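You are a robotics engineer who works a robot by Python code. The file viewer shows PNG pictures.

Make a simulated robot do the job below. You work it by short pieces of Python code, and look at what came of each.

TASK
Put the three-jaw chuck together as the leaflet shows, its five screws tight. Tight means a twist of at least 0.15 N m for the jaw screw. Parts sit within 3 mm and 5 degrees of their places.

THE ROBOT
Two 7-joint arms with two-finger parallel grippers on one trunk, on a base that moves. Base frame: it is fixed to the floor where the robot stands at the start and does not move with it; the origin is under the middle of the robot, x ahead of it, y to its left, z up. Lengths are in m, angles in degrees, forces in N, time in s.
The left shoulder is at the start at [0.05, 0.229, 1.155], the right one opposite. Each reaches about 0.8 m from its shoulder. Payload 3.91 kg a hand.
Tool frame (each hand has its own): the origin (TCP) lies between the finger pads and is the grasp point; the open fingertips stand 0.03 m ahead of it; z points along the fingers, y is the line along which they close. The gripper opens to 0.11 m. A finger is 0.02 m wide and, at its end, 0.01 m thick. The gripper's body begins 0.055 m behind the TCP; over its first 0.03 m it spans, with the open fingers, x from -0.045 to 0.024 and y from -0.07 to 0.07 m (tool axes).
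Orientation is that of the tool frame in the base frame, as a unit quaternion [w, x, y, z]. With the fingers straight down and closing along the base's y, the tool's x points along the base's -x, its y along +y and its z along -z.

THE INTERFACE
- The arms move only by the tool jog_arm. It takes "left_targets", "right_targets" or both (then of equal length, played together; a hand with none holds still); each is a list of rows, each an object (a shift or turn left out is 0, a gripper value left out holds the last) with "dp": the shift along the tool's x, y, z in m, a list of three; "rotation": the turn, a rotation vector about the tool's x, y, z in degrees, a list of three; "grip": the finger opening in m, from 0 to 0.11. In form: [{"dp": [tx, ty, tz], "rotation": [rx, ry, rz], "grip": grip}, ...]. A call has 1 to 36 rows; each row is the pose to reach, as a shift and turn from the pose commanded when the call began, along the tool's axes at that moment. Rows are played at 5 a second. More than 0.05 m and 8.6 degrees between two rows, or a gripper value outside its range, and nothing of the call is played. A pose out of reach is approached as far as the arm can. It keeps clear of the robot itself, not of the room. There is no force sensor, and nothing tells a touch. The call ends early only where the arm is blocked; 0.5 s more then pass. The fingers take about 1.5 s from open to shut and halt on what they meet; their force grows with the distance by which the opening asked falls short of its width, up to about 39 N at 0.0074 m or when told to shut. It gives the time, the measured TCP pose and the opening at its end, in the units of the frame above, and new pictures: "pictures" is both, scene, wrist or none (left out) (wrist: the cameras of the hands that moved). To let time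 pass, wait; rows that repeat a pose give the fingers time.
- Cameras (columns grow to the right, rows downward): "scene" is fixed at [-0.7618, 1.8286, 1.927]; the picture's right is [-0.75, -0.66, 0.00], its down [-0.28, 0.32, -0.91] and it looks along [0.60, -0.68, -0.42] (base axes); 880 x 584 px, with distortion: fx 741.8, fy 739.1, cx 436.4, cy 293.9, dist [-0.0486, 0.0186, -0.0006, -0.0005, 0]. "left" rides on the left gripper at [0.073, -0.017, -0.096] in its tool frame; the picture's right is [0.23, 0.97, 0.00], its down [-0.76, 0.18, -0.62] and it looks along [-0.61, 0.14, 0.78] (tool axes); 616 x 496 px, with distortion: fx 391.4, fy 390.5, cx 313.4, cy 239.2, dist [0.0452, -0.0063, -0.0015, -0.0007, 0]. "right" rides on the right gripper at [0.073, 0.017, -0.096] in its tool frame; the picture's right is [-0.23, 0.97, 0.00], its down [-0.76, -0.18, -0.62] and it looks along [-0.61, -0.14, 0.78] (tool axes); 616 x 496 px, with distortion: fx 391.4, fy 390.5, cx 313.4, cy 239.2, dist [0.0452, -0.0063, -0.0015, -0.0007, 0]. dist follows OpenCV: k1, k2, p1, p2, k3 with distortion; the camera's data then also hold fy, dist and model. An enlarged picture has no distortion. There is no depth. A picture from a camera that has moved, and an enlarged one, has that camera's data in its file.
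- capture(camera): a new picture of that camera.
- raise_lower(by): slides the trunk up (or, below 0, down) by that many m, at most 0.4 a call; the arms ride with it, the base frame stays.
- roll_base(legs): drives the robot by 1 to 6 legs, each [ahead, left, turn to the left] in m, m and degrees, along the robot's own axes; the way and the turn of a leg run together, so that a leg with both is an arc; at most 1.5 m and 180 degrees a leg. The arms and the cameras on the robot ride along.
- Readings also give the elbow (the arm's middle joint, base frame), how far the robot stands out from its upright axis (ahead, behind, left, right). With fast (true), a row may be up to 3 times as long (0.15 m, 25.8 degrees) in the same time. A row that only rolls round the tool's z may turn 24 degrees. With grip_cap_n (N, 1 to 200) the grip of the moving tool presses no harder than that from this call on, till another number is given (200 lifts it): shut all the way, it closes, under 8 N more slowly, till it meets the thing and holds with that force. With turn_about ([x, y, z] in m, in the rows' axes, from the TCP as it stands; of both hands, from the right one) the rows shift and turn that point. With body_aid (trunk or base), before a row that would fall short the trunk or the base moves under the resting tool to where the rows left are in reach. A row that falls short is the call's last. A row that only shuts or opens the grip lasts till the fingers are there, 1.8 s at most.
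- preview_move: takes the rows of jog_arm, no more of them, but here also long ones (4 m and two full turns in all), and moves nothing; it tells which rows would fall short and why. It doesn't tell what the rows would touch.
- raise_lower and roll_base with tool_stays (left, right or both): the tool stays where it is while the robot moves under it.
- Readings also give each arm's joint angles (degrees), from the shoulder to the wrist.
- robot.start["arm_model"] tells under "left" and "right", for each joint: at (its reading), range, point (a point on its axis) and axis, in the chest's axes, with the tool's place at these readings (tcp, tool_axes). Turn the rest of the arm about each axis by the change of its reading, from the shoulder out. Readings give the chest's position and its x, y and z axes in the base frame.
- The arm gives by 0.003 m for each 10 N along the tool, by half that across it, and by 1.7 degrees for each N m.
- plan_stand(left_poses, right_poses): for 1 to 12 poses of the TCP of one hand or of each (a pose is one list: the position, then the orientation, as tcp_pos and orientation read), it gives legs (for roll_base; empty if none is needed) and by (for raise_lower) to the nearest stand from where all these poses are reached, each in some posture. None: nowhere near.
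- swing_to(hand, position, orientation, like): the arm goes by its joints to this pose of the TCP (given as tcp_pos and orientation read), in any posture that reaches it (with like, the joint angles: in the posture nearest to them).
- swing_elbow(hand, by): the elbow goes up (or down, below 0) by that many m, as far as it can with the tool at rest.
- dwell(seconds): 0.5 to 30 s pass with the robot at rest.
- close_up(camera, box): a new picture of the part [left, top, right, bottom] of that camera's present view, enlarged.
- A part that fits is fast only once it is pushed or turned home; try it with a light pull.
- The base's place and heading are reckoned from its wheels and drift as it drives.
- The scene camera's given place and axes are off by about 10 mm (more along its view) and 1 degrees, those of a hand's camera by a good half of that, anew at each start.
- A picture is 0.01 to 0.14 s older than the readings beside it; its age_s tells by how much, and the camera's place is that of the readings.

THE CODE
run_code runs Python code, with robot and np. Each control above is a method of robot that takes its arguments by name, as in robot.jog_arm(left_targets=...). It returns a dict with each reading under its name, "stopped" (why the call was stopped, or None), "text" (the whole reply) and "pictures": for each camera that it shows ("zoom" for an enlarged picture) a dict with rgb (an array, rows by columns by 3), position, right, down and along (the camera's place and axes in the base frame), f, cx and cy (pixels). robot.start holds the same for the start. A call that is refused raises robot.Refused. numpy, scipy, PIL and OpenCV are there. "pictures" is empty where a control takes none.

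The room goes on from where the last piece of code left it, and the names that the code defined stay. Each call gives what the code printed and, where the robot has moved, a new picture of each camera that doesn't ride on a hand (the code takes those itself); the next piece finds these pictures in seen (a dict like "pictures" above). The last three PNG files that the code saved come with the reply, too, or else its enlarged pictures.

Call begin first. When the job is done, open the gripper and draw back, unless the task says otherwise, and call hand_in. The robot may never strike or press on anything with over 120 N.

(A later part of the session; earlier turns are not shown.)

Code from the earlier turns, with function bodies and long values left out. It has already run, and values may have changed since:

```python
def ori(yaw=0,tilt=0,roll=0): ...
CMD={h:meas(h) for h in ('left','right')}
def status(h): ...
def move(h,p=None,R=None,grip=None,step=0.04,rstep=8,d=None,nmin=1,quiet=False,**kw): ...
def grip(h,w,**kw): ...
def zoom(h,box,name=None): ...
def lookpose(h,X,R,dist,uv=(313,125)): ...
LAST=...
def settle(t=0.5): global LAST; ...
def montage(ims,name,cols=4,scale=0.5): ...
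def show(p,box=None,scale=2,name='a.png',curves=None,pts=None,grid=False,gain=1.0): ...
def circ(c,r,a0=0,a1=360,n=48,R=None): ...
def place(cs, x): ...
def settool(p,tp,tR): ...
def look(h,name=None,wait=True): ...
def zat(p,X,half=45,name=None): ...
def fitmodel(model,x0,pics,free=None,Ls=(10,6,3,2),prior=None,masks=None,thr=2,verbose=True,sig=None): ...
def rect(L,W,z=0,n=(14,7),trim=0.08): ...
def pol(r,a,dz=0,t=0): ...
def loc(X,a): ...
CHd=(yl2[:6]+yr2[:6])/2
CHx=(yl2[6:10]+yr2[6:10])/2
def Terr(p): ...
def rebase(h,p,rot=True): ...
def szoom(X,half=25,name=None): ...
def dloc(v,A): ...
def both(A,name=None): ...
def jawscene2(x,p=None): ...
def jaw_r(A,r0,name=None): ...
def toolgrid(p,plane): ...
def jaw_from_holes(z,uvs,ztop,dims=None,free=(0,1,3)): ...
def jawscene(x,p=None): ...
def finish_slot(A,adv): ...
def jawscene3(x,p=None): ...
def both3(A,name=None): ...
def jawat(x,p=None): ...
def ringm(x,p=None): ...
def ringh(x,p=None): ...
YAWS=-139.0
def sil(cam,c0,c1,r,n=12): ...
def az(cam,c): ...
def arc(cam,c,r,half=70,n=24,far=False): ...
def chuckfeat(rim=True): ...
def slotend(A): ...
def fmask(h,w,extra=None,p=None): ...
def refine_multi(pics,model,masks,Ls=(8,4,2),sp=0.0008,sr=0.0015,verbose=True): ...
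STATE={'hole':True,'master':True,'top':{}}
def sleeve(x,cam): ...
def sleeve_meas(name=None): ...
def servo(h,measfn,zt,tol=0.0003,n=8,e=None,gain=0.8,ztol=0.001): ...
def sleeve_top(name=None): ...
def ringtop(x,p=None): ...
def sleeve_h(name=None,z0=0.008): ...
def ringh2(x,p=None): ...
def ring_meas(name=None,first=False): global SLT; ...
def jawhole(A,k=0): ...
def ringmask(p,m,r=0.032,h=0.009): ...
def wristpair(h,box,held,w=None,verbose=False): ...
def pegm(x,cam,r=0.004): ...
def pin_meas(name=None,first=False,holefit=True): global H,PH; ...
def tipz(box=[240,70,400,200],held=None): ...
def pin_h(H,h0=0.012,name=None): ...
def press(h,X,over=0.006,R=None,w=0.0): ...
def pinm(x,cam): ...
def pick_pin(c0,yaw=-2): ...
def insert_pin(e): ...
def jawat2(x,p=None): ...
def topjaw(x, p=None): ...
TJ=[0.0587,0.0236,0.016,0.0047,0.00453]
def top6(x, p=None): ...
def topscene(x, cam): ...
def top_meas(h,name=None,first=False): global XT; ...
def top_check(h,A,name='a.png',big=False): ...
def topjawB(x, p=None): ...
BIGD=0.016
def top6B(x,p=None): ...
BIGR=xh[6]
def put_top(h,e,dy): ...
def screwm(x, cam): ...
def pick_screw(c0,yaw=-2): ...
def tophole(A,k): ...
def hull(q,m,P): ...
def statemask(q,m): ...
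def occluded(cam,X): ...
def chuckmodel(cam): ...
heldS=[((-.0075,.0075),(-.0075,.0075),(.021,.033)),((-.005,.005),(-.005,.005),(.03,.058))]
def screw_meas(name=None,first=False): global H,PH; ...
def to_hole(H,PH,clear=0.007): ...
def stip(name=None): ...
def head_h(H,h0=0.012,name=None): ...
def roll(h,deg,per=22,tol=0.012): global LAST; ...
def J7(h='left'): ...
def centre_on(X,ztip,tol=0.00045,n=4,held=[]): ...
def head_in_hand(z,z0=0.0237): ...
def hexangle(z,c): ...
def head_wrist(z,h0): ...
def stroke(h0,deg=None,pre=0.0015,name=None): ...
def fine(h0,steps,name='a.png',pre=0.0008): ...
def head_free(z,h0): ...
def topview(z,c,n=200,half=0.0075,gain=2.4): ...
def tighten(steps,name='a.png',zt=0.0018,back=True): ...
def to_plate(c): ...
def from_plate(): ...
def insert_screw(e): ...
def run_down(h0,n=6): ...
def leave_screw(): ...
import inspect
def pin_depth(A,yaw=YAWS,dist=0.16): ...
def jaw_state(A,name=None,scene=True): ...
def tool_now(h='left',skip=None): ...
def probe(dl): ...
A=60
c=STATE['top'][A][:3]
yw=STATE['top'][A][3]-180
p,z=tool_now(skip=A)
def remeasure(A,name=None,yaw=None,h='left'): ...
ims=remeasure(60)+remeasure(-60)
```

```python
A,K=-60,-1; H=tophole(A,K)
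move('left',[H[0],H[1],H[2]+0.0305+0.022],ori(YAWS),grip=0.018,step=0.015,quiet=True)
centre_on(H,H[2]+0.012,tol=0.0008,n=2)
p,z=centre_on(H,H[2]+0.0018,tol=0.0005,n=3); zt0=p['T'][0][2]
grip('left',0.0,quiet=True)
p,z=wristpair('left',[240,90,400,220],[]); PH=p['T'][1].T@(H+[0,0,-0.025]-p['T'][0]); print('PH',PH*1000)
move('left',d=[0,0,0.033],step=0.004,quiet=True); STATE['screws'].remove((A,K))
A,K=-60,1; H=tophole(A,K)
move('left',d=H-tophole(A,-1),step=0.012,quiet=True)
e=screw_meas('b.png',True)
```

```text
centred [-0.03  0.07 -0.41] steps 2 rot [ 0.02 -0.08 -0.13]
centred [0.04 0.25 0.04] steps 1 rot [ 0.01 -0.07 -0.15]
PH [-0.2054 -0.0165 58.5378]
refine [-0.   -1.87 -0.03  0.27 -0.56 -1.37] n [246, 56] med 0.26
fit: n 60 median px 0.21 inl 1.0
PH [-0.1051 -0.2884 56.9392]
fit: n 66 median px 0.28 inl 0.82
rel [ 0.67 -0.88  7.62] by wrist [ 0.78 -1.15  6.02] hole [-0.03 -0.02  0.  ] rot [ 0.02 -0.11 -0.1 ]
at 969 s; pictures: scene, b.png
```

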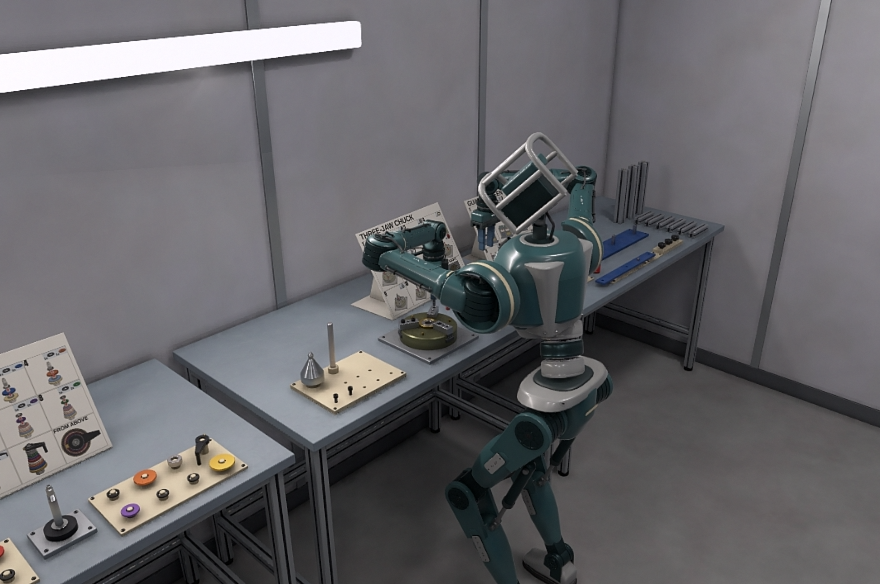

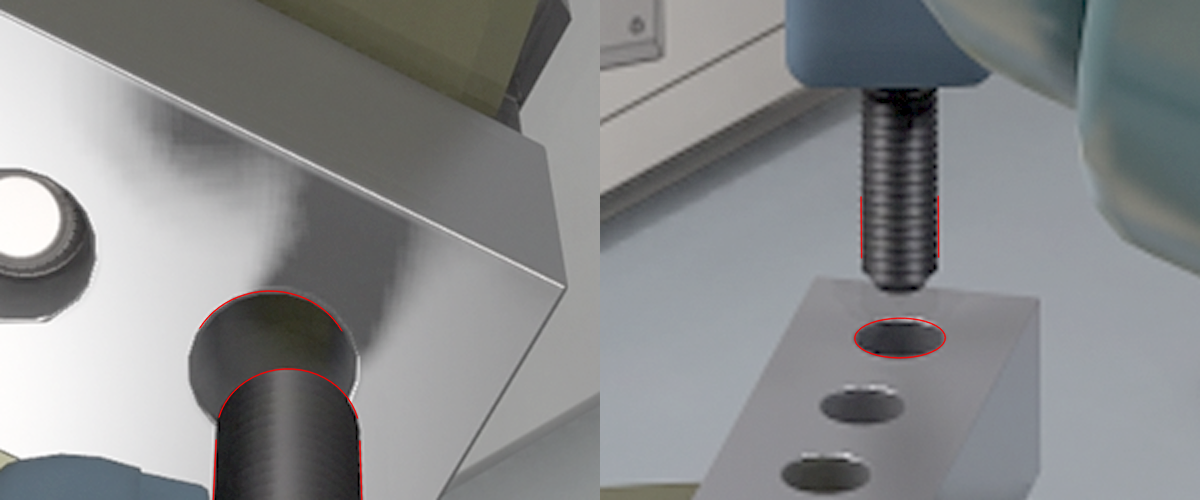

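```python
def try_screw(e,depths=(-0.012,-0.0165,-0.018,-0.0195,-0.021,-0.0225)):
    e=servo('left',screw_meas,0.0045,e=e,tol=0.0006)
    move('left',d=[-e[0]*.5,-e[1]*.5,-e[2]-0.005],step=0.002,quiet=True)
    t,p,z=stip(); assert t[2]<-0.0035
    zc=t[2]
    for d_ in depths:
        move('left',d=[-t[0]*.5,-t[1]*.5,d_-zc],step=0.001 if d_<-0.013 else 0.003,quiet=True,tol=0.012); zc=d_; print(d_,end=' '); t,p,z=stip()
    return t
t=try_screw(e)
```

```text
rel [0.37 1.03 5.09] by wrist [0.35 1.03 5.1 ] hole [0. 0. 0.] rot [-0.   -0.1  -0.11]
rel [-0.37  0.32  5.19] by wrist [-0.42  0.27  5.07] hole [0. 0. 0.] rot [ 0.05 -0.09 -0.14]
tip [-0.19  0.01 -5.16] err [ 1.11 -0.14  0.75] [ 0.07 -0.07 -0.14]
-0.012 tip [ -0.81  -0.53 -12.62] err [ 0.4  -0.67  0.13] [ 0.05 -0.06 -0.1 ]
-0.0165 tip [  0.15  -0.49 -16.32] err [ 0.92 -0.9   0.93] [ 0.07 -0.09 -0.1 ]
-0.018 tip [  0.78  -0.29 -17.77] err [ 1.67 -0.86  0.98] [-0.02 -0.06 -0.12]
-0.0195 tip [  0.77  -0.49 -18.44] err [ 1.91 -1.17  1.81] [-0.05 -0.18 -0.11]
-0.021 tip [  0.8   -0.6  -18.67] err [ 2.26 -1.52  3.08] [-0.06 -0.26 -0.06]
-0.0225 tip [  0.87  -0.66 -18.7 ] err [ 2.5  -1.8   4.55] [-0.14 -0.49  0.06]
at 980 s; pictures: scene, 2227_zoom.png, 2231_zoom.png, 2235_zoom.png
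```

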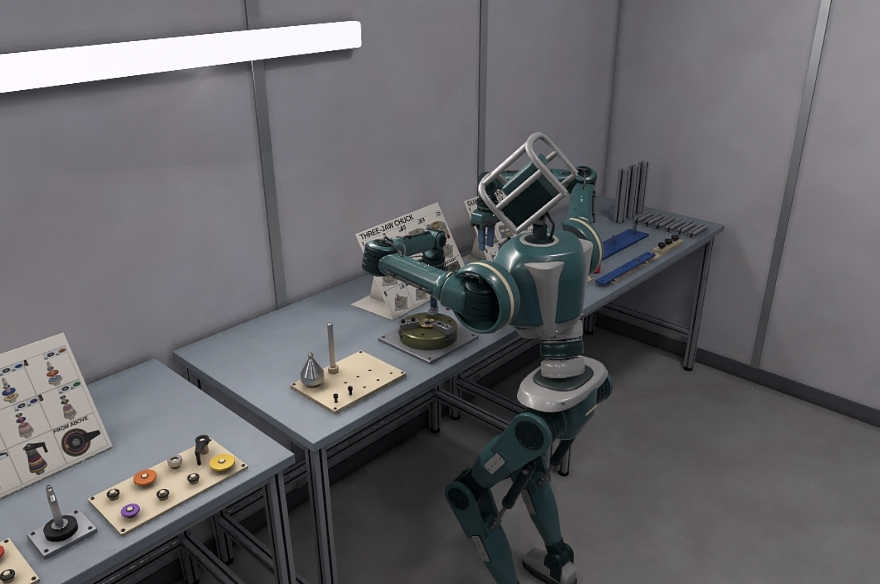

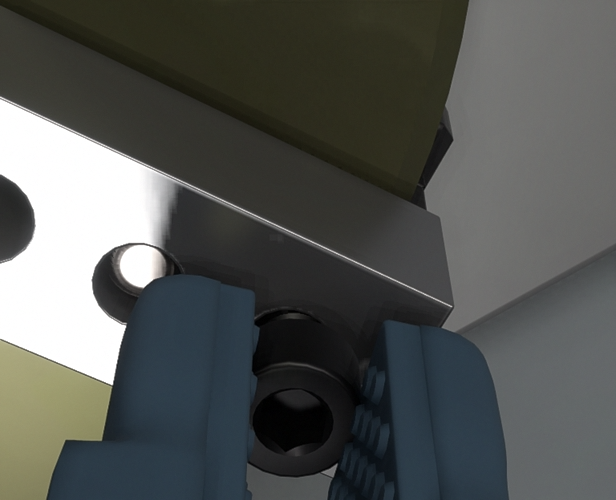

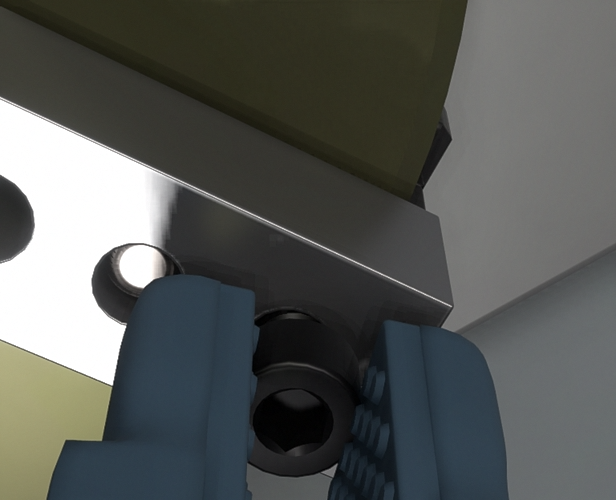

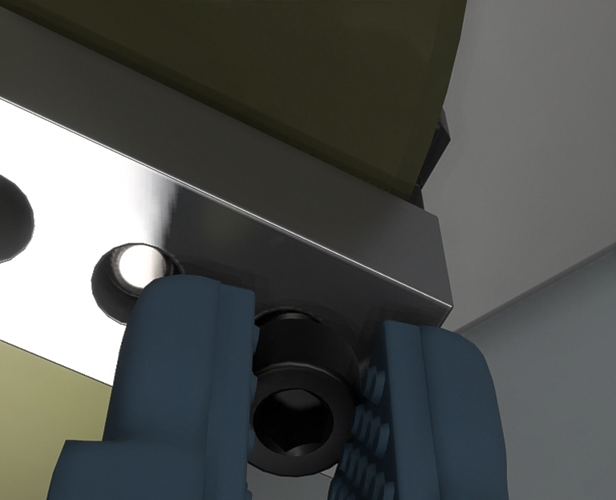

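```python
def lift_screw():
    move('left',d=[0.0008,-0.0006,0.0045],step=0.002,quiet=True,tol=0.012); stip()
    move('left',d=[0,0,0.004],step=0.002,quiet=True,tol=0.012); t,p,z=stip()
    assert t[2]>-0.0165
    move('left',d=[-t[0]*.5,-t[1]*.5,0.009-t[2]],step=0.004,quiet=True,tol=0.012)
lift_screw()
H0=H; A,K=-60,-1; H=tophole(A,K)
move('left',d=H-H0,step=0.012,quiet=True)
e=screw_meas('b.png',True)
t=try_screw(e,(-0.012,-0.0165,-0.018,-0.0195,-0.021,-0.022))
```

```text
tip [  0.77  -0.68 -18.68] err [ 1.8  -1.23  0.07] [-0.13 -0.29 -0.09]
tip [  0.42  -0.11 -13.88] err [ 1.61 -0.8   0.87] [ 0.02 -0.13 -0.12]
refine [-0.54 -1.15  0.89  0.62  0.29 -0.41] n [257, 73] med 0.26
fit: n 61 median px 0.17 inl 1.0
PH [-0.2231  0.0155 57.0879]
fit: n 66 median px 0.35 inl 0.73
rel [-0.67  0.39  8.29] by wrist [-0.78  0.7   8.44] hole [-0.13  0.17  0.  ] rot [-0.07 -0.08 -0.11]
rel [-0.28  0.56  4.48] by wrist [-0.3   0.51  4.38] hole [0. 0. 0.] rot [-0.04 -0.08 -0.12]
rel [ 0.31 -0.32  4.43] by wrist [ 0.3  -0.34  4.41] hole [0. 0. 0.] rot [-0.05 -0.08 -0.15]
tip [-0.24 -0.39 -4.23] err [ 0.37 -0.    1.01] [-0.04 -0.07 -0.12]
-0.012 tip [  0.25  -0.02 -12.63] err [0.71 0.14 0.38] [-0.01 -0.1  -0.13]
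-0.0165 tip [  0.28  -0.11 -16.61] err [0.87 0.04 0.89] [-0.01 -0.09 -0.12]
-0.018 tip [  0.29  -0.07 -18.27] err [1.04 0.01 0.74] [ 0.   -0.08 -0.12]
-0.0195 tip [  0.33  -0.09 -19.92] err [ 1.22 -0.03  0.59] [-0.01 -0.08 -0.11]
-0.021 tip [  0.35  -0.08 -21.01] err [ 1.4  -0.03  1.  ] [-0.04 -0.08 -0.11]
-0.022 tip [  0.01  -0.5  -22.59] err [ 1.25 -0.5   0.42] [-0.03 -0.07 -0.13]
at 997 s; pictures: scene, b.png
```

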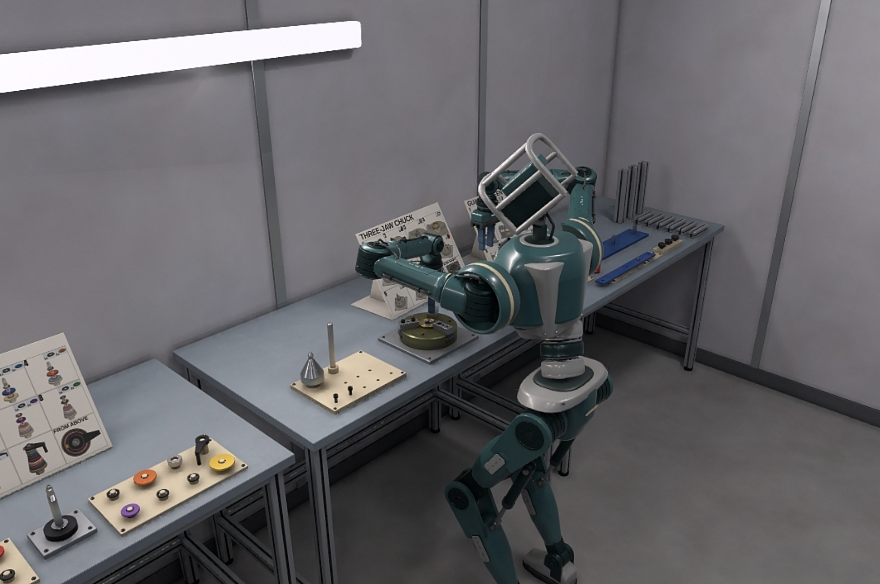

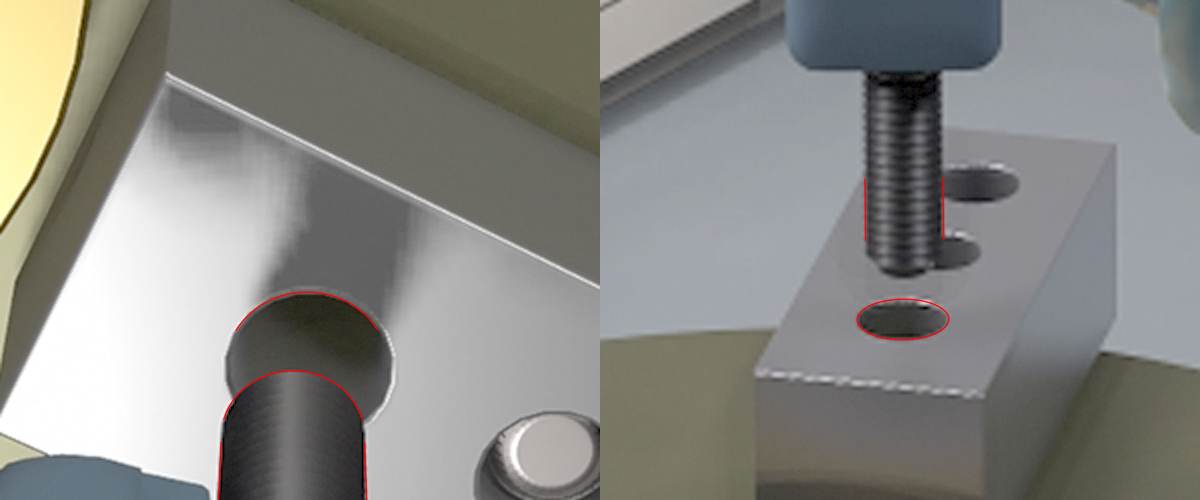

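```python
print(BIGD,BIGR)
move('left',d=[0,0,0.040],step=0.004,quiet=True,tol=0.012)
A,K=180,-1; H=tophole(A,K); R=ori(YAWS)
move('left',H+[0,0,0.018]-R@PH,R,step=0.03,quiet=True); move('left',H+[0,0,0.008]-R@PH,R,step=0.03,quiet=True)
t,p,z=stip('a.png')
```

```text
0.016 0.008358921206889232
tip [-0.26  0.91  8.76] err [-0.42  1.03  0.76] [-0.12 -0.16 -0.18]
at 1002 s; pictures: scene, a.png
```

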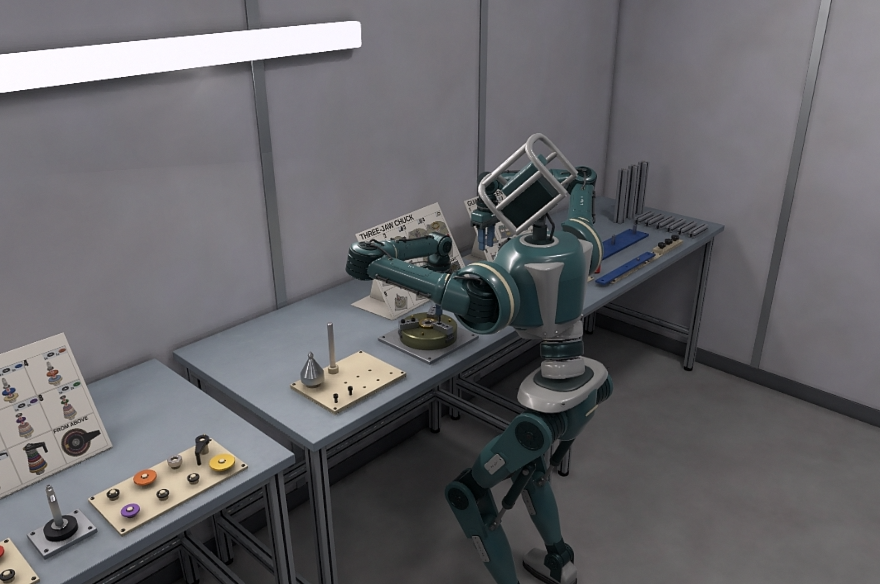

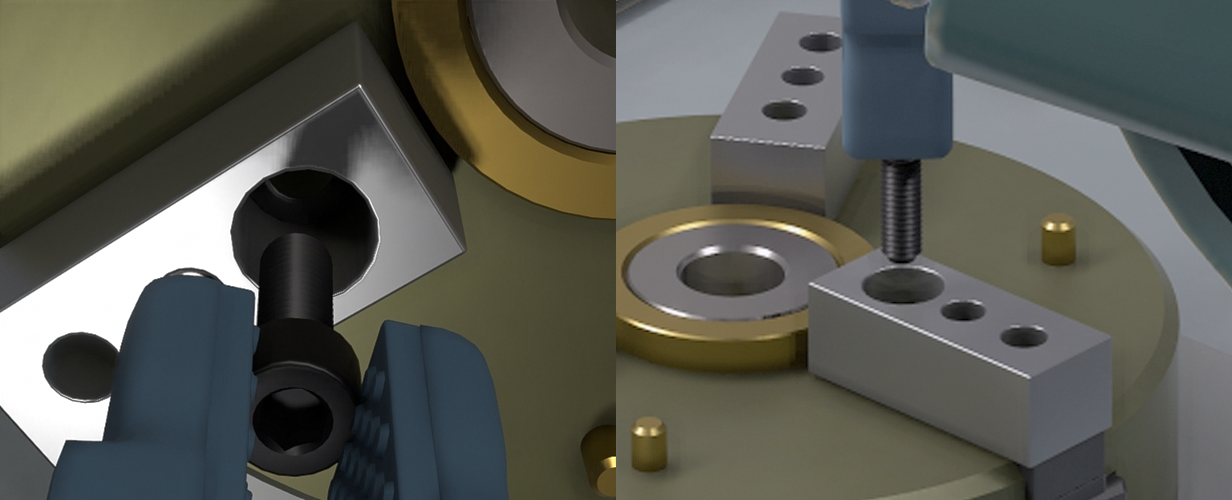

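```python
zc=t[2]
for d_ in (-0.004,-0.012,-0.015,-0.0165,-0.018,-0.0195,-0.021,-0.022):
    move('left',d=[-t[0]*.6,-t[1]*.6,d_-zc],step=0.001 if d_<-0.013 else 0.003,quiet=True,tol=0.012); zc=d_; print(d_,end=' '); t,p,z=stip()
show(z,None,1,'a.png',gain=1.6)
```

```text
-0.004 tip [ 0.45  0.07 -3.41] err [0.1  0.71 1.35] [-0.09 -0.19 -0.14]
-0.012 tip [  0.72   0.09 -11.98] err [0.66 0.71 0.77] [-0.04 -0.17 -0.1 ]
-0.015 tip [ -0.18  -0.56 -15.28] err [0.19 0.13 0.47] [-0.05 -0.19 -0.12]
-0.0165 tip [ -0.86   0.18 -16.37] err [-0.58  0.59  0.88] [-0.11 -0.17 -0.1 ]
-0.018 tip [ -0.35  -0.18 -18.28] err [-0.49  0.29  0.48] [-0.06 -0.07 -0.13]
-0.0195 tip [ -0.23  -0.09 -18.34] err [-0.52  0.29  1.92] [-0.07 -0.01 -0.15]
-0.021 tip [ -0.2   -0.2  -18.41] err [-0.62  0.04  3.35] [ 0.01 -0.   -0.18]
-0.022 tip [ -0.18  -0.21 -18.41] err [-0.78 -0.    4.34] [-0.07 -0.06 -0.18]
at 1012 s; pictures: scene, a.png
```

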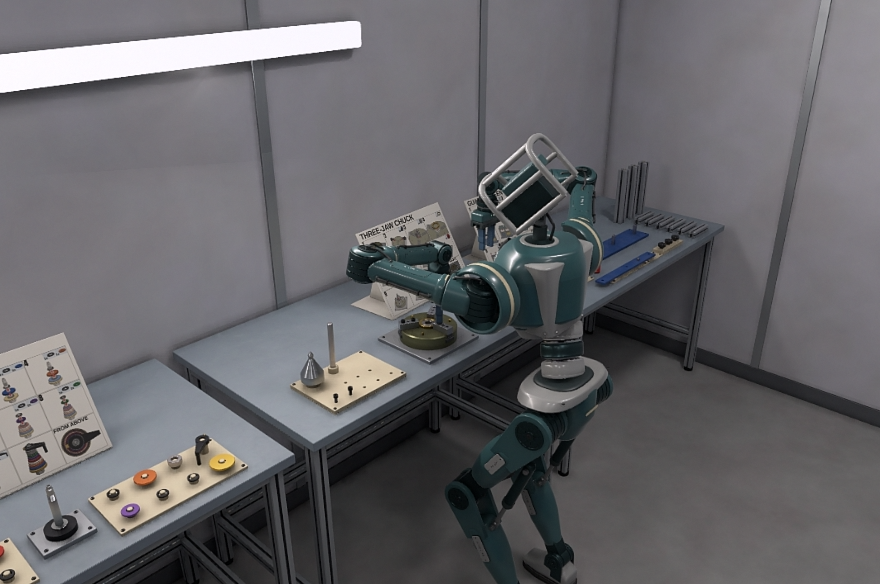

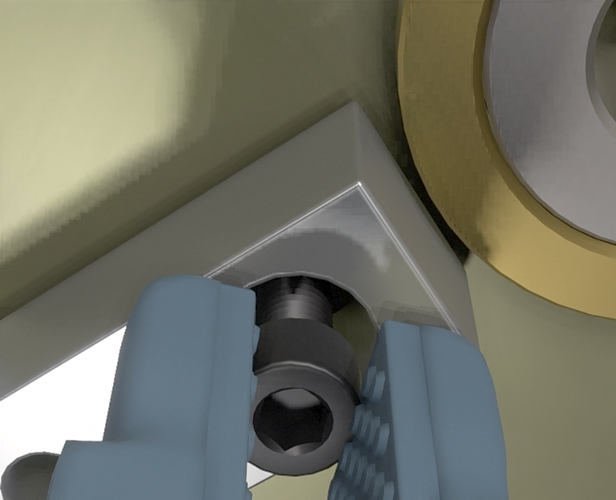

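```python
move('left',d=[0,0,0.004],step=0.002,quiet=True,tol=0.012); move('left',d=[0,0,0.004],step=0.002,quiet=True,tol=0.012); t,p,z=stip(); assert t[2]>-0.0165
move('left',d=[0,0,0.055],step=0.006,quiet=True)
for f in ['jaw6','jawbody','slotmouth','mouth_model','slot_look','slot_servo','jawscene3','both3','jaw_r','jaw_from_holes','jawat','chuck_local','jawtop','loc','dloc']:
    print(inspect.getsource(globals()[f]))
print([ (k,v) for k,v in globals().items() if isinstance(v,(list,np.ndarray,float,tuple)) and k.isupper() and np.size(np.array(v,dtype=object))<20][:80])
```

```text
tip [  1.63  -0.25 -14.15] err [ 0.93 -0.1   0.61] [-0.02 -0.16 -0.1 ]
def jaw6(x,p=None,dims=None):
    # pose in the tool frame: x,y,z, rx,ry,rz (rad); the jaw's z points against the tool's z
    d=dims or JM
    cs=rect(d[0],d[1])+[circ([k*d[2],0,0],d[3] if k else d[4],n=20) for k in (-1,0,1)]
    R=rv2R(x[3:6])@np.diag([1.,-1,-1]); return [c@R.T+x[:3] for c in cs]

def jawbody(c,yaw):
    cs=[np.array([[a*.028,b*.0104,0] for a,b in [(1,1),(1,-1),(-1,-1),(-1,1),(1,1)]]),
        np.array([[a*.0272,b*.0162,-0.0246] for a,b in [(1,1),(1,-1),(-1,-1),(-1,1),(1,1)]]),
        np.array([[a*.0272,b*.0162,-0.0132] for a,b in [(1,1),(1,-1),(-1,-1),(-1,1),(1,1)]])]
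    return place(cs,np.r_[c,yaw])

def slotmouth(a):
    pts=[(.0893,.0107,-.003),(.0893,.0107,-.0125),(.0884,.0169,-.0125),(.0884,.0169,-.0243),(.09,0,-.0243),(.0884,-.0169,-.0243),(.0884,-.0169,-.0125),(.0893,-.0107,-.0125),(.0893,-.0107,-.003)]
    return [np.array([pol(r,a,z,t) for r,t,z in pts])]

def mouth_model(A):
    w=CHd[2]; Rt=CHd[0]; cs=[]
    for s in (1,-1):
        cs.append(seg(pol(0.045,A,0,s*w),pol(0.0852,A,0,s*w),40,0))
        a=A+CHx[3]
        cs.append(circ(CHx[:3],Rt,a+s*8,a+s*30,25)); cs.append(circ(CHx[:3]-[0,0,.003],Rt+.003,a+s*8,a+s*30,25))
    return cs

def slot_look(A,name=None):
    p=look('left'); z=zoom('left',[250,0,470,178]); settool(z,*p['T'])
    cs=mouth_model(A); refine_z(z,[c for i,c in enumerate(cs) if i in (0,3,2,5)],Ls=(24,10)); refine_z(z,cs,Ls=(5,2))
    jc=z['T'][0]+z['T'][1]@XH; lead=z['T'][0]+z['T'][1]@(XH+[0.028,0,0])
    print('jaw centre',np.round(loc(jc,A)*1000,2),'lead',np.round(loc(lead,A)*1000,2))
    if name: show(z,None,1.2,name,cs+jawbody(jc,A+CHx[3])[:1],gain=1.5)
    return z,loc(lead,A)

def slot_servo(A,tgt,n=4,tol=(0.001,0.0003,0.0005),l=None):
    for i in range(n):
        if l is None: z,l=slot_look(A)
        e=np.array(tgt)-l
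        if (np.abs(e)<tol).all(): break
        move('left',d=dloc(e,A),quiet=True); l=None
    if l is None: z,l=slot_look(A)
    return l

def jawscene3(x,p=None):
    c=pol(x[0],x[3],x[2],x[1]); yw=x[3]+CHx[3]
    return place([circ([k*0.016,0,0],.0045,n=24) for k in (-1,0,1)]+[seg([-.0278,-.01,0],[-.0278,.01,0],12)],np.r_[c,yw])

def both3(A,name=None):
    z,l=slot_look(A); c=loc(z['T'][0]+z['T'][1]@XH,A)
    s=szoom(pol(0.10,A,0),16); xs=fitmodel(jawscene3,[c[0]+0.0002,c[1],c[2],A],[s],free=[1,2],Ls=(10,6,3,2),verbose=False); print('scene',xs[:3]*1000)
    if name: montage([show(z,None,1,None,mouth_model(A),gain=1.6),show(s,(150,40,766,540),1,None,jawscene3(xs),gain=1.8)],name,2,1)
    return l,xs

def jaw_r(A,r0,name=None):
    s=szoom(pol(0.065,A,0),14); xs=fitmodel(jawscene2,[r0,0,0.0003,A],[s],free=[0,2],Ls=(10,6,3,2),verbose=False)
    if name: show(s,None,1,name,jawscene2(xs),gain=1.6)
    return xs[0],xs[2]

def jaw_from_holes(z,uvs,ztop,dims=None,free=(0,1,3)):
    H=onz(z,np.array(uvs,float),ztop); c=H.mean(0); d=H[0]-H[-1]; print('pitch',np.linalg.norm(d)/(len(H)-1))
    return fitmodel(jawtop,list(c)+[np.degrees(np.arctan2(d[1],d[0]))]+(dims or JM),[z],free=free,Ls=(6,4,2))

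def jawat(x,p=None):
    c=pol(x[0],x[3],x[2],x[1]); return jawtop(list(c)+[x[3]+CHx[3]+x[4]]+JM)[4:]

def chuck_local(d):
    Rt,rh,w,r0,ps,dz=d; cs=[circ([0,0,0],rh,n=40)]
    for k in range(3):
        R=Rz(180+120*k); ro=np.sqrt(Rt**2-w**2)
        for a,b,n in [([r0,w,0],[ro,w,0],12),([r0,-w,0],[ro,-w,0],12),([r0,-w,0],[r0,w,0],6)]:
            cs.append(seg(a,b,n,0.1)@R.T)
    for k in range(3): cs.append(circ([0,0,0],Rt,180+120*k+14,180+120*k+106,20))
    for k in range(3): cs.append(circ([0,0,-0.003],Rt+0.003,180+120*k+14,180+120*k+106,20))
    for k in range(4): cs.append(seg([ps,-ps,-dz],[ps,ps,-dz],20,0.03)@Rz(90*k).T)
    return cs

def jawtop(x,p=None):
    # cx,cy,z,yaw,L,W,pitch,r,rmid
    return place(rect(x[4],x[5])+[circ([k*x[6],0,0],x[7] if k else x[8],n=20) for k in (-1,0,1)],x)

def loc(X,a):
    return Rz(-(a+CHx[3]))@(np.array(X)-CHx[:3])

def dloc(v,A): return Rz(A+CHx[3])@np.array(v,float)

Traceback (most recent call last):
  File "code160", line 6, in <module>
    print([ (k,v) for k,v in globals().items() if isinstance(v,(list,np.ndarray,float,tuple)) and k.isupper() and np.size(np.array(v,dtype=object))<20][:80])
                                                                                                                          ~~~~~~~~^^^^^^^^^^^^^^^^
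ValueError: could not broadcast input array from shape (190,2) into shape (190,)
at 1017 s; pictures: scene, 2335_zoom.png
```

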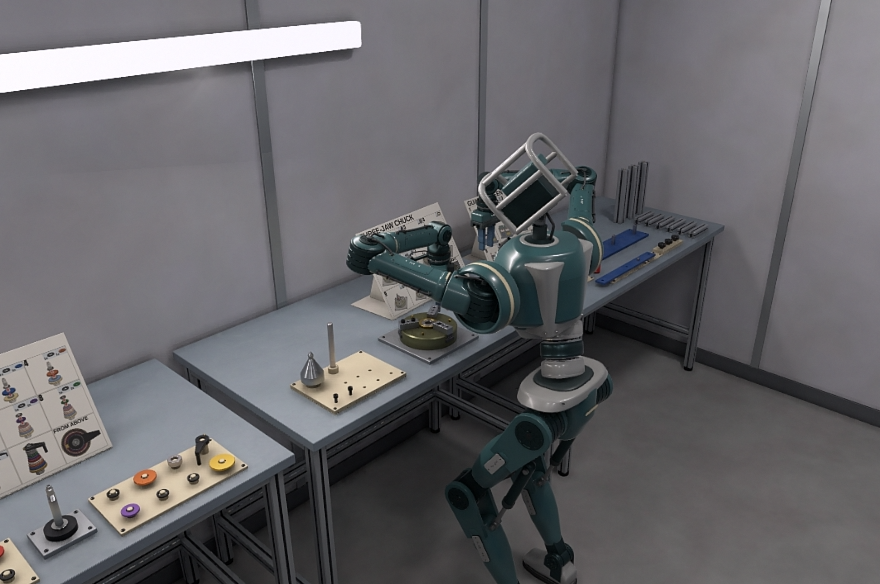

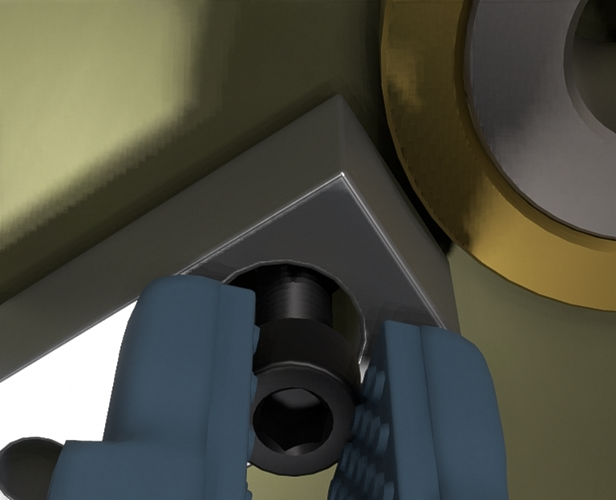

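```python
for k,v in list(globals().items()):
    if k.isupper() and isinstance(v,(list,np.ndarray,float,tuple,int)):
        try:
            a=np.array(v,float)
            if a.size<20: print(k,np.round(a,4).tolist())
        except Exception: pass
import os; print(os.getcwd(), len(os.listdir('.')), sorted(os.listdir('.'))[:30], sorted(os.listdir('.'))[-30:])
z=zoom('scene',[350,195,470,275],'a.png')
```

```text
RD [[-1.0, 0.0, 0.0], [0.0, 1.0, 0.0], [0.0, 0.0, -1.0]]
C [0.5713, 0.317, 0.9012]
R [[0.7547, 0.6561, 0.0], [0.6561, -0.7547, 0.0], [0.0, 0.0, -1.0]]
P [0.6, 0.52, 1.2]
A 180.0
X [0.597, 0.3575, 0.9353]
ZT 0.85
JM [0.055, 0.0199, 0.016, 0.0046, 0.0046]
SX [0.0094, -0.0121, -0.018, -0.001, 0.0049, 0.0088]
XH [0.0178, -0.0002, 0.0187]
SL [0.817, 0.513, 0.881]
YAWS -139.0
PH [-0.0002, 0.0, 0.0571]
NIP [[0.6405, 0.3149, 0.9113], [0.5397, 0.3785, 0.9113], [0.535, 0.2594, 0.9113]]
SLV [0.5708, 0.3147, 0.9024, 0.0213, 0.032, 0.0208, 0.0114]
RG [0.0294, 0.0226]
SLT [0.5717, 0.3176, 0.9093]
PINTOP 0.8775
H [0.5246, 0.3197, 0.9223]
TJ [0.0587, 0.0236, 0.016, 0.0047, 0.0045]
XT [0.0006, 0.0004, 0.0136, 0.0, 0.0, -0.0046]
SGN -1.0
RC [0.5714, 0.3171, 0.9094]
SC [0.5715, 0.3175, 0.9093]
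BIGR 0.0084
BIGD 0.016
SCR [0.0066, 0.0082, 0.0038]
SCT 0.885
K -1.0
SCREWS [[0.5066, 0.5503, 0.885], [0.5087, 0.6013, 0.885], [0.5108, 0.6523, 0.885], [0.5129, 0.7033, 0.885], [0.515, 0.7543, 0.885]]
A_ 180.0
H0 [0.6085, 0.2474, 0.9225]
/workdir/runs/start0 13 ['.link', '.mark', '.new', '.shown', 'a.png', 'b.png', 'c.png', 'l.png', 'm.png', 'now.json', 'pics', 'printed.txt', 'r.png'] ['.link', '.mark', '.new', '.shown', 'a.png', 'b.png', 'c.png', 'l.png', 'm.png', 'now.json', 'pics', 'printed.txt', 'r.png']
at 1017 s; pictures: a.png
```

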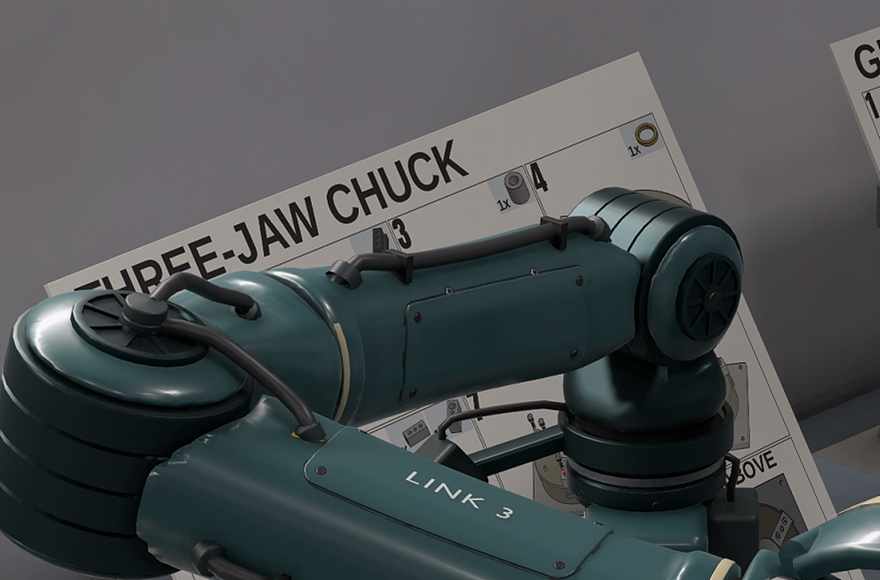

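```python
move('left',[0.53,0.33,1.02],quiet=True)
to_plate(np.array([0.5118,0.6505,0.885])+[0.003,0,0])
move('left',[0.5118,0.6505,0.932],step=0.015); settle(0.5)
p=look('left'); z=zoom('left',[240,50,400,180]); settool(z,*p['T'])
HP=np.array([0.5105,0.6505,0.860]); s=szoom(HP+[0,0,0.01],9)
tipw=p['T'][0]+p['T'][1]@PH; print(tipw)
montage([show(z,None,1,None,[circ(HP,0.0045),circ(tipw,0.004)],gain=1.3),show(s,(150,40,766,540),1,None,[circ(HP,0.0045),circ(tipw,0.004)],gain=1.3)],'a.png',2,1)
zz=zoom('scene',[355,205,435,262],'b.png')
```

```text
left t=1024 p=[0.5117 0.6517 0.9341] err_mm=[-0.1  1.2  2.1] rot_err=[-0.   -0.11  0.17] grip=0.0104 J=[110.5, 89.4, -117.1, 126.0, 86.3, -84.5, 34.6]
[0.5119 0.6519 0.8757]
at 1025 s; pictures: scene, a.png, b.png
```

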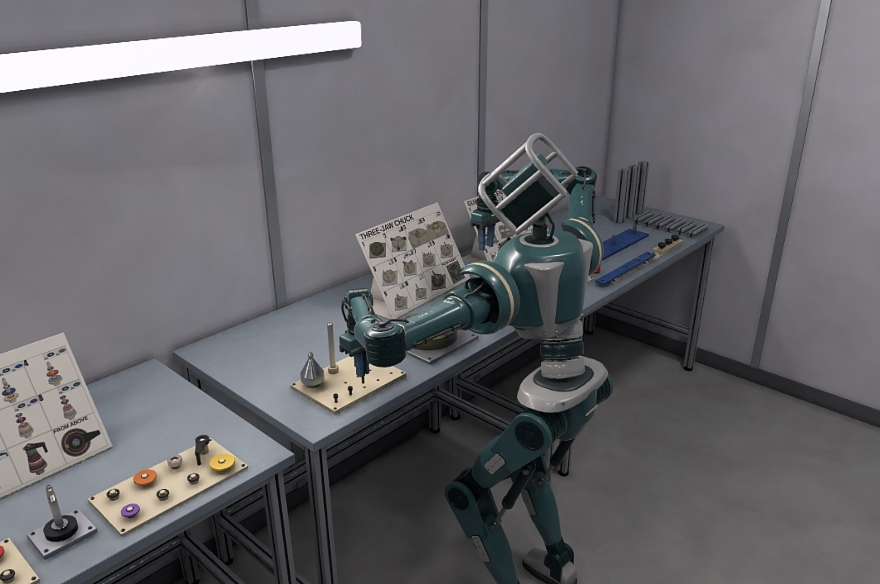

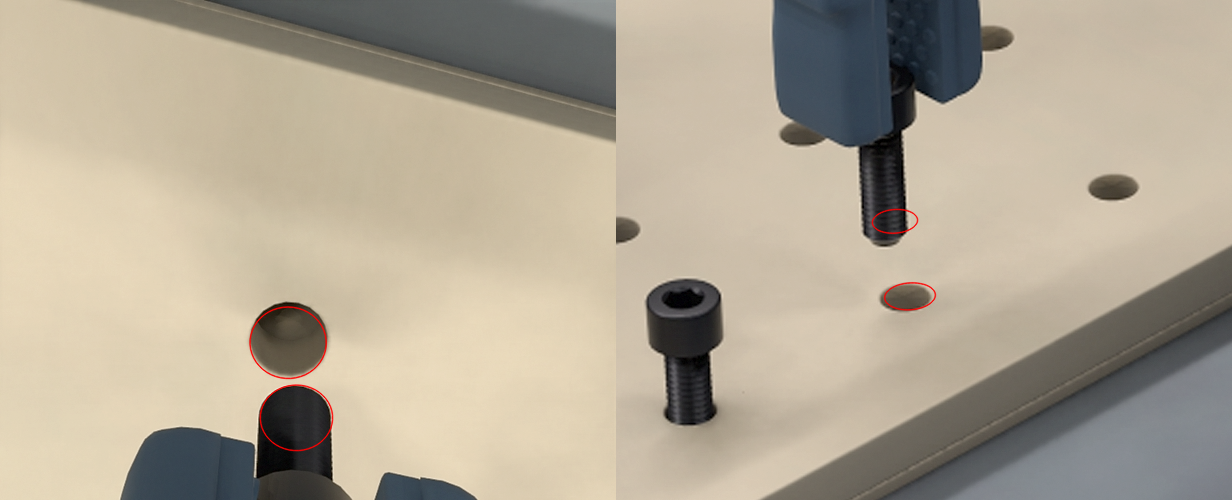

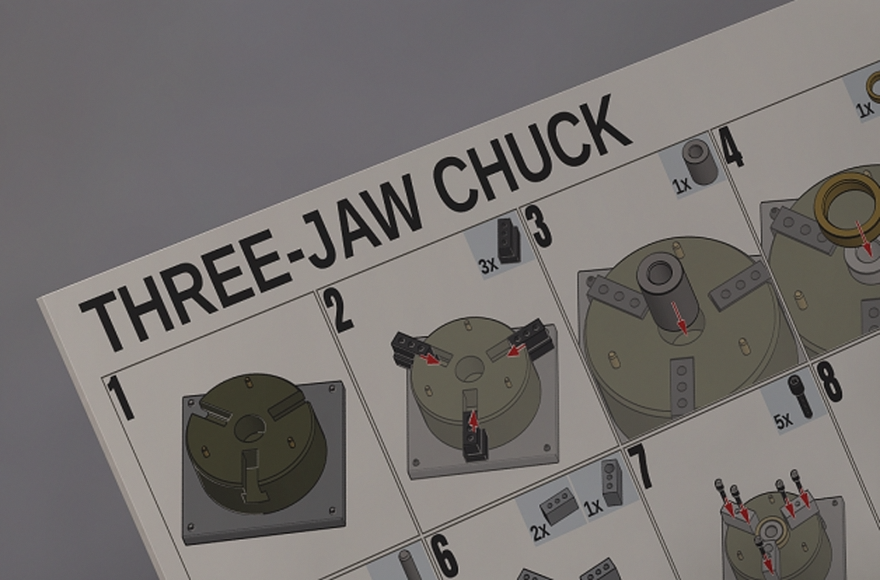

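```python
up=np.array([0,0,1.])
def plate_rel(HP,tipmodel,rh=0.0045,name=None,guess=None):
    "tip minus hole, from wrist and scene"
    p=look('left'); z=zoom('left',[240,50,400,180]); settool(z,*p['T']); s=szoom(HP+[0,0,0.008],9)
    fm=fmask('left',LAST['left_grip_width'],heldS,z)
    hs=fitmodel(lambda x,c:[circ(x[:3],rh,n=40)],HP,[s],free=[0,1],Ls=(10,6,3,2),verbose=False)
    hw=fitmodel(lambda x,c:[arc(c,x[:3],rh,70,30)],HP+(guess if guess is not None else 0),[z],free=[0,1],Ls=(30,16,8,4,2),verbose=False)
    tw=p['T'][0]+p['T'][1]@PH; rw=hw-z['position']; rw/=np.linalg.norm(rw)
    # one unknown: the hole's depth along the wrist ray
    m=lambda x,c: tipmodel(hs+(tw-hw-x[0]*rw),c)
    best=None
    for k0 in (-0.003,0,0.003):
        k=fitmodel(m,[k0],[s],Ls=(10,6,3,2),verbose=False)
        best=k if best is None else np.r_[best,k]
    k=np.median(best); d=tw-hw-k*rw
    print('rel',np.round(d*1000,2),'k',np.round(best*1000,2))
    if name: montage([show(z,None,1,None,[circ(hw,rh)],gain=1.3),show(s,(150,40,766,540),1,None,[circ(hs,rh)]+m([k],s),gain=1.3)],name,2,1)
    return d
scrtip=lambda c,cam: sil(cam,c+0.001*up,c+0.008*up,0.00395,12)+[arc(cam,c-0.0016*up,0.0026,60,10)]
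d=plate_rel(HP,scrtip,name='a.png')
```

```text
rel [ 2.65  1.51 14.21] k [-1.65 -1.65 -1.65]
at 1026 s; pictures: scene, a.png
```

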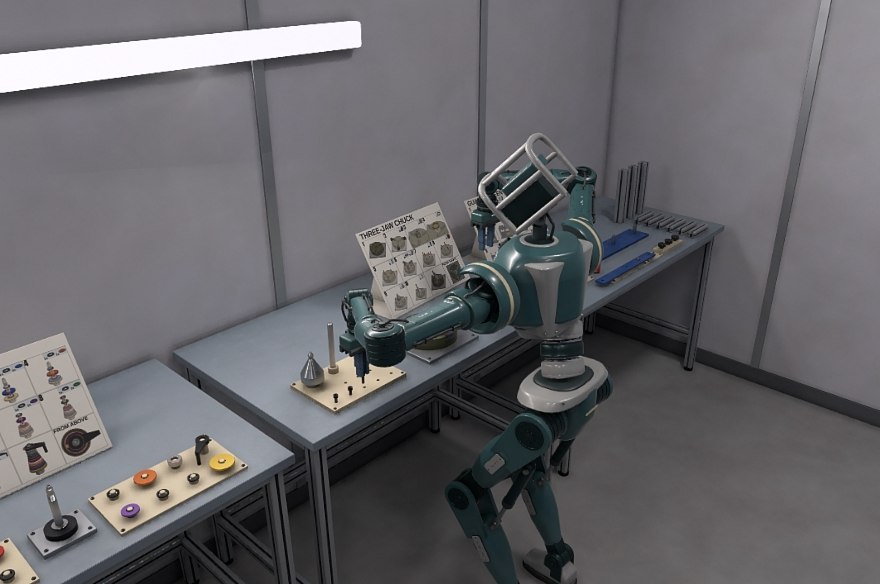

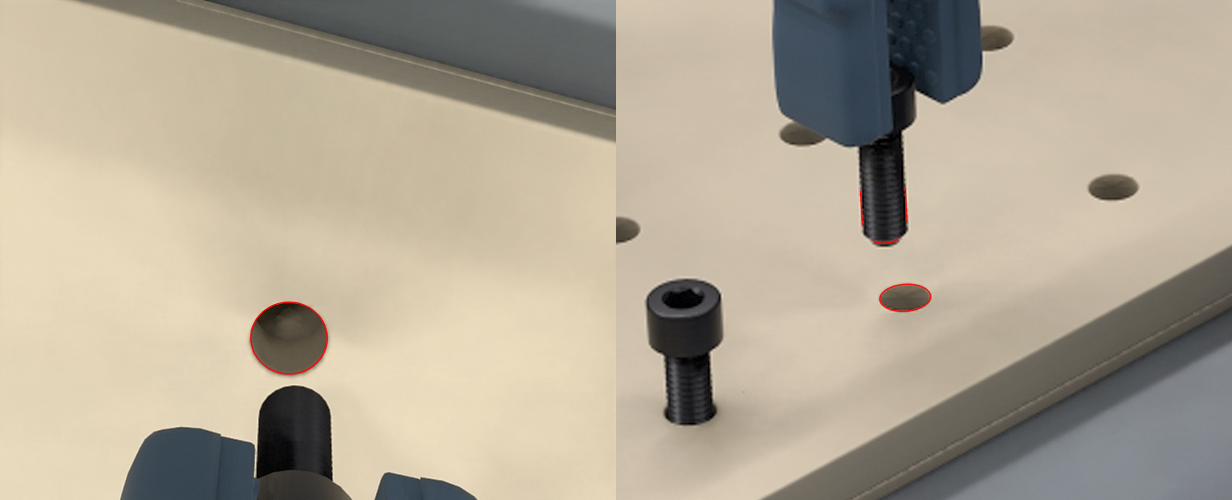

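```python
e=servo('left',lambda:plate_rel(HP,scrtip,name='a.png'),0.005,e=d,tol=0.0006,n=5)
move('left',d=[-e[0]*.5,-e[1]*.5,-e[2]-0.0058],step=0.002,quiet=True,tol=0.012)
s1=show(szoom(HP+[0,0,0.012],9),(150,40,766,540),1,None,gain=1.3); print(status('left'))
montage([s1],'b.png',1,1)
```

```text
rel [-0.36 -0.24  4.51] k [-2.71 -2.71  3.01]
left t=1028 p=[0.5109 0.6509 0.9132] err_mm=[1.6 1.8 0.7] rot_err=[-0.   -0.11  0.17] grip=0.0104 J=[107.8, 89.1, -118.6, 126.0, 83.9, -81.1, 35.2]
at 1028 s; pictures: scene, a.png, b.png
```

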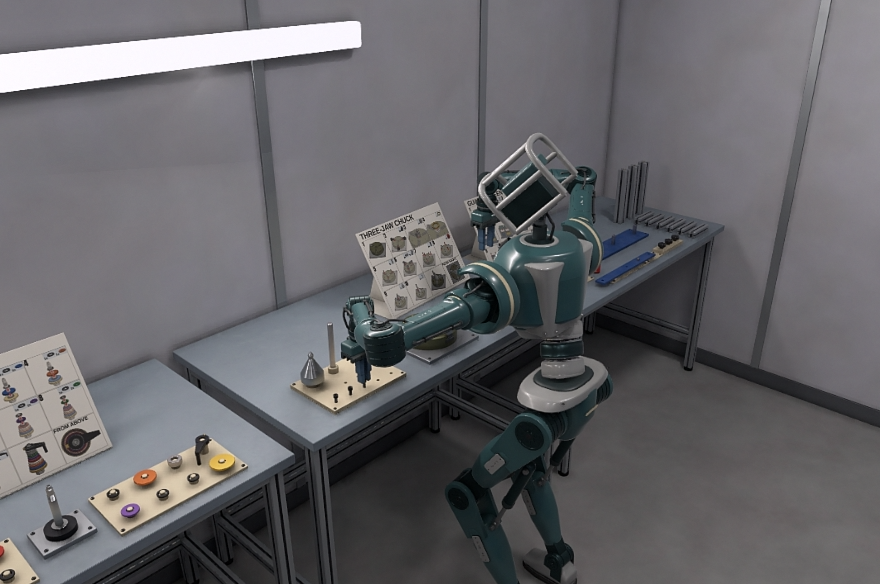

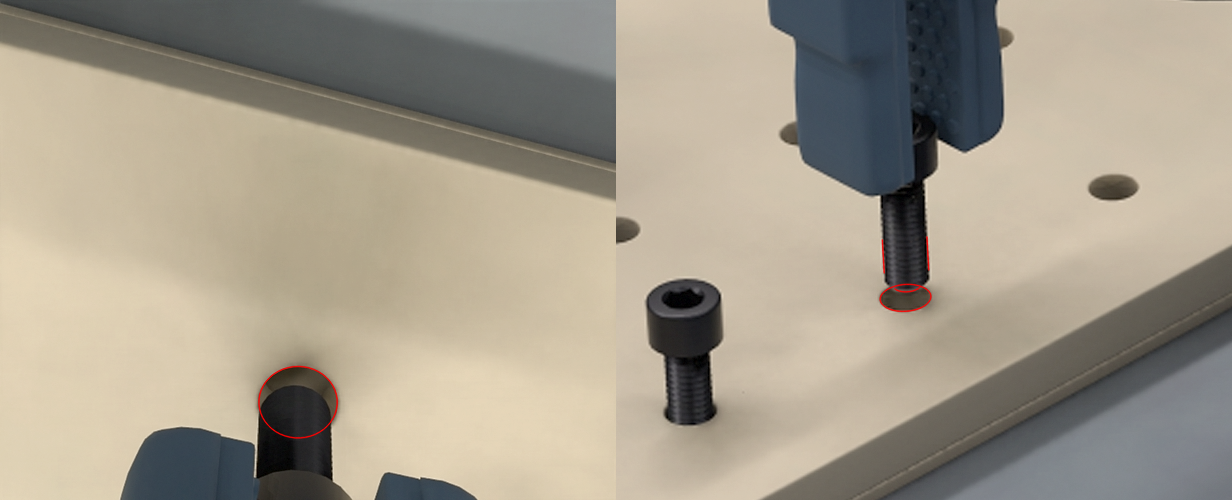

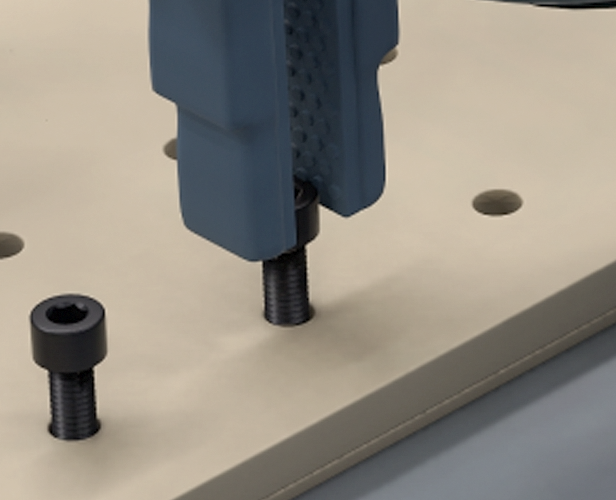

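```python
grip('left',0.022,quiet=True); move('left',d=[0,0,0.03],step=0.01,quiet=True)
print(CHd, STATE['screws'])
from_plate(); 
A=-60; c=STATE['top'][A][:3]; yw=STATE['top'][A][3]
move('left',[0.56,0.42,1.02],ori(-30),grip=0.036,quiet=True)
move('left',[c[0],c[1],1.0],ori(yw),quiet=True)
p,z=centre_on(c,c[2]+0.010,tol=0.0008,n=2); rebase('left',p)
p,z=centre_on(c,c[2]-0.012,tol=0.0007,n=2)
grip('left',0.0,quiet=True)
p,z=tool_now(skip=A); GT={}; GT[A]=(p['T'][1].T@(c-p['T'][0])); print('jaw top in tool',GT[A]*1000,LAST['left_grip_width'])
move('left',d=dloc([0.0235,0,0.0005],A),step=0.003)
p,z=tool_now(skip=A); print(loc(p['T'][0],A)*1000,Terr(p))
montage([p,show(szoom(pol(0.085,A,0.02),14),(150,40,766,540),1,None,gain=1.5)],'a.png',2,1)
```

```text
[0.0865 0.0213 0.0107 0.0345 0.11   0.0416] [(60, -1), (60, 1)]
centred [-0.67  0.09  0.19] steps 2 rot [ 0.12 -0.18  0.05]
centred [-0.09 -0.2  -0.52] steps 2 rot [ 0.01 -0.02 -0.01]
jaw top in tool [ 0.1186  0.0828 17.9176] 0.0235
left t=1045 p=[0.6122 0.2429 0.9407] err_mm=[0.  1.6 0.3] rot_err=[0.07 0.06 0.02] grip=0.0235 J=[97.5, 8.0, -102.8, 91.0, 97.3, -78.4, 18.8]
[87.6558  0.6782 38.5949] (array([ 0.93, -0.89, -0.33]), array([0.02, 0.09, 0.08]))
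at 1045 s; pictures: scene, a.png
```

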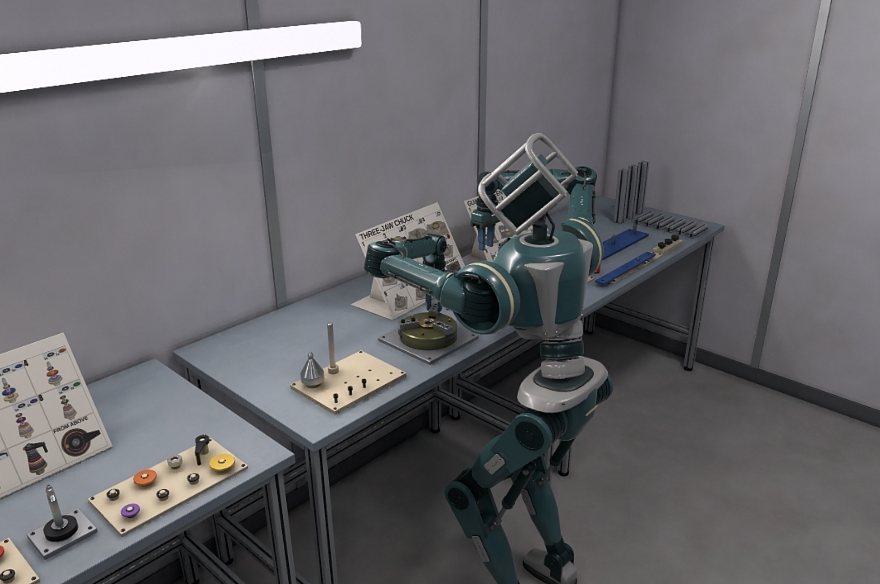

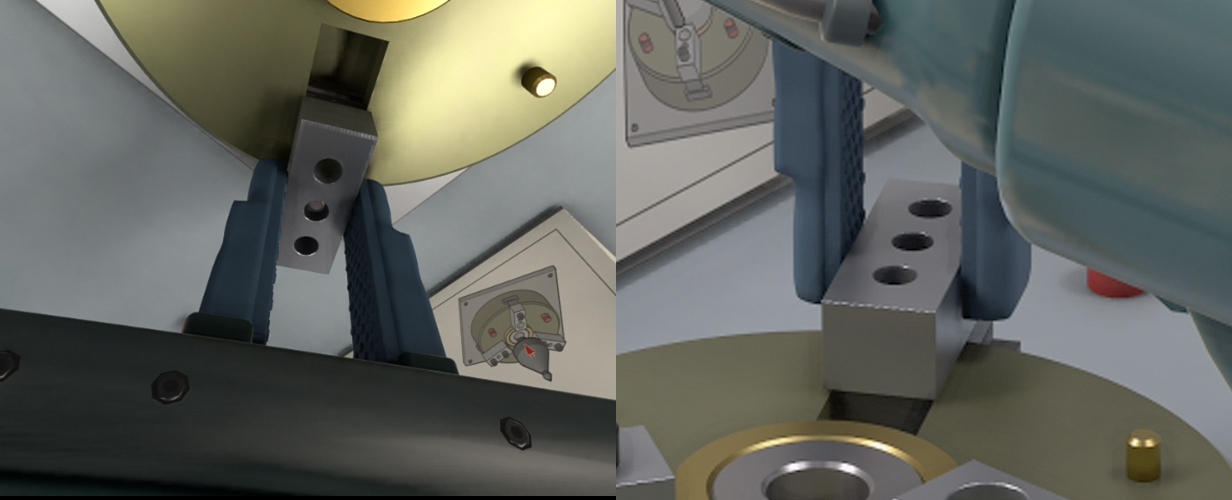

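```python
move('left',d=dloc([-0.001,-0.0003,0.0],A),quiet=True)
move('left',d=[0,0,0.028],step=0.002,quiet=True)
s=szoom(pol(0.085,A,0.02),14); p=look('left')
montage([p,show(s,(150,40,766,540),1,None,gain=1.5)],'a.png',2,1)
```

```text
at 1049 s; pictures: scene, a.png
```

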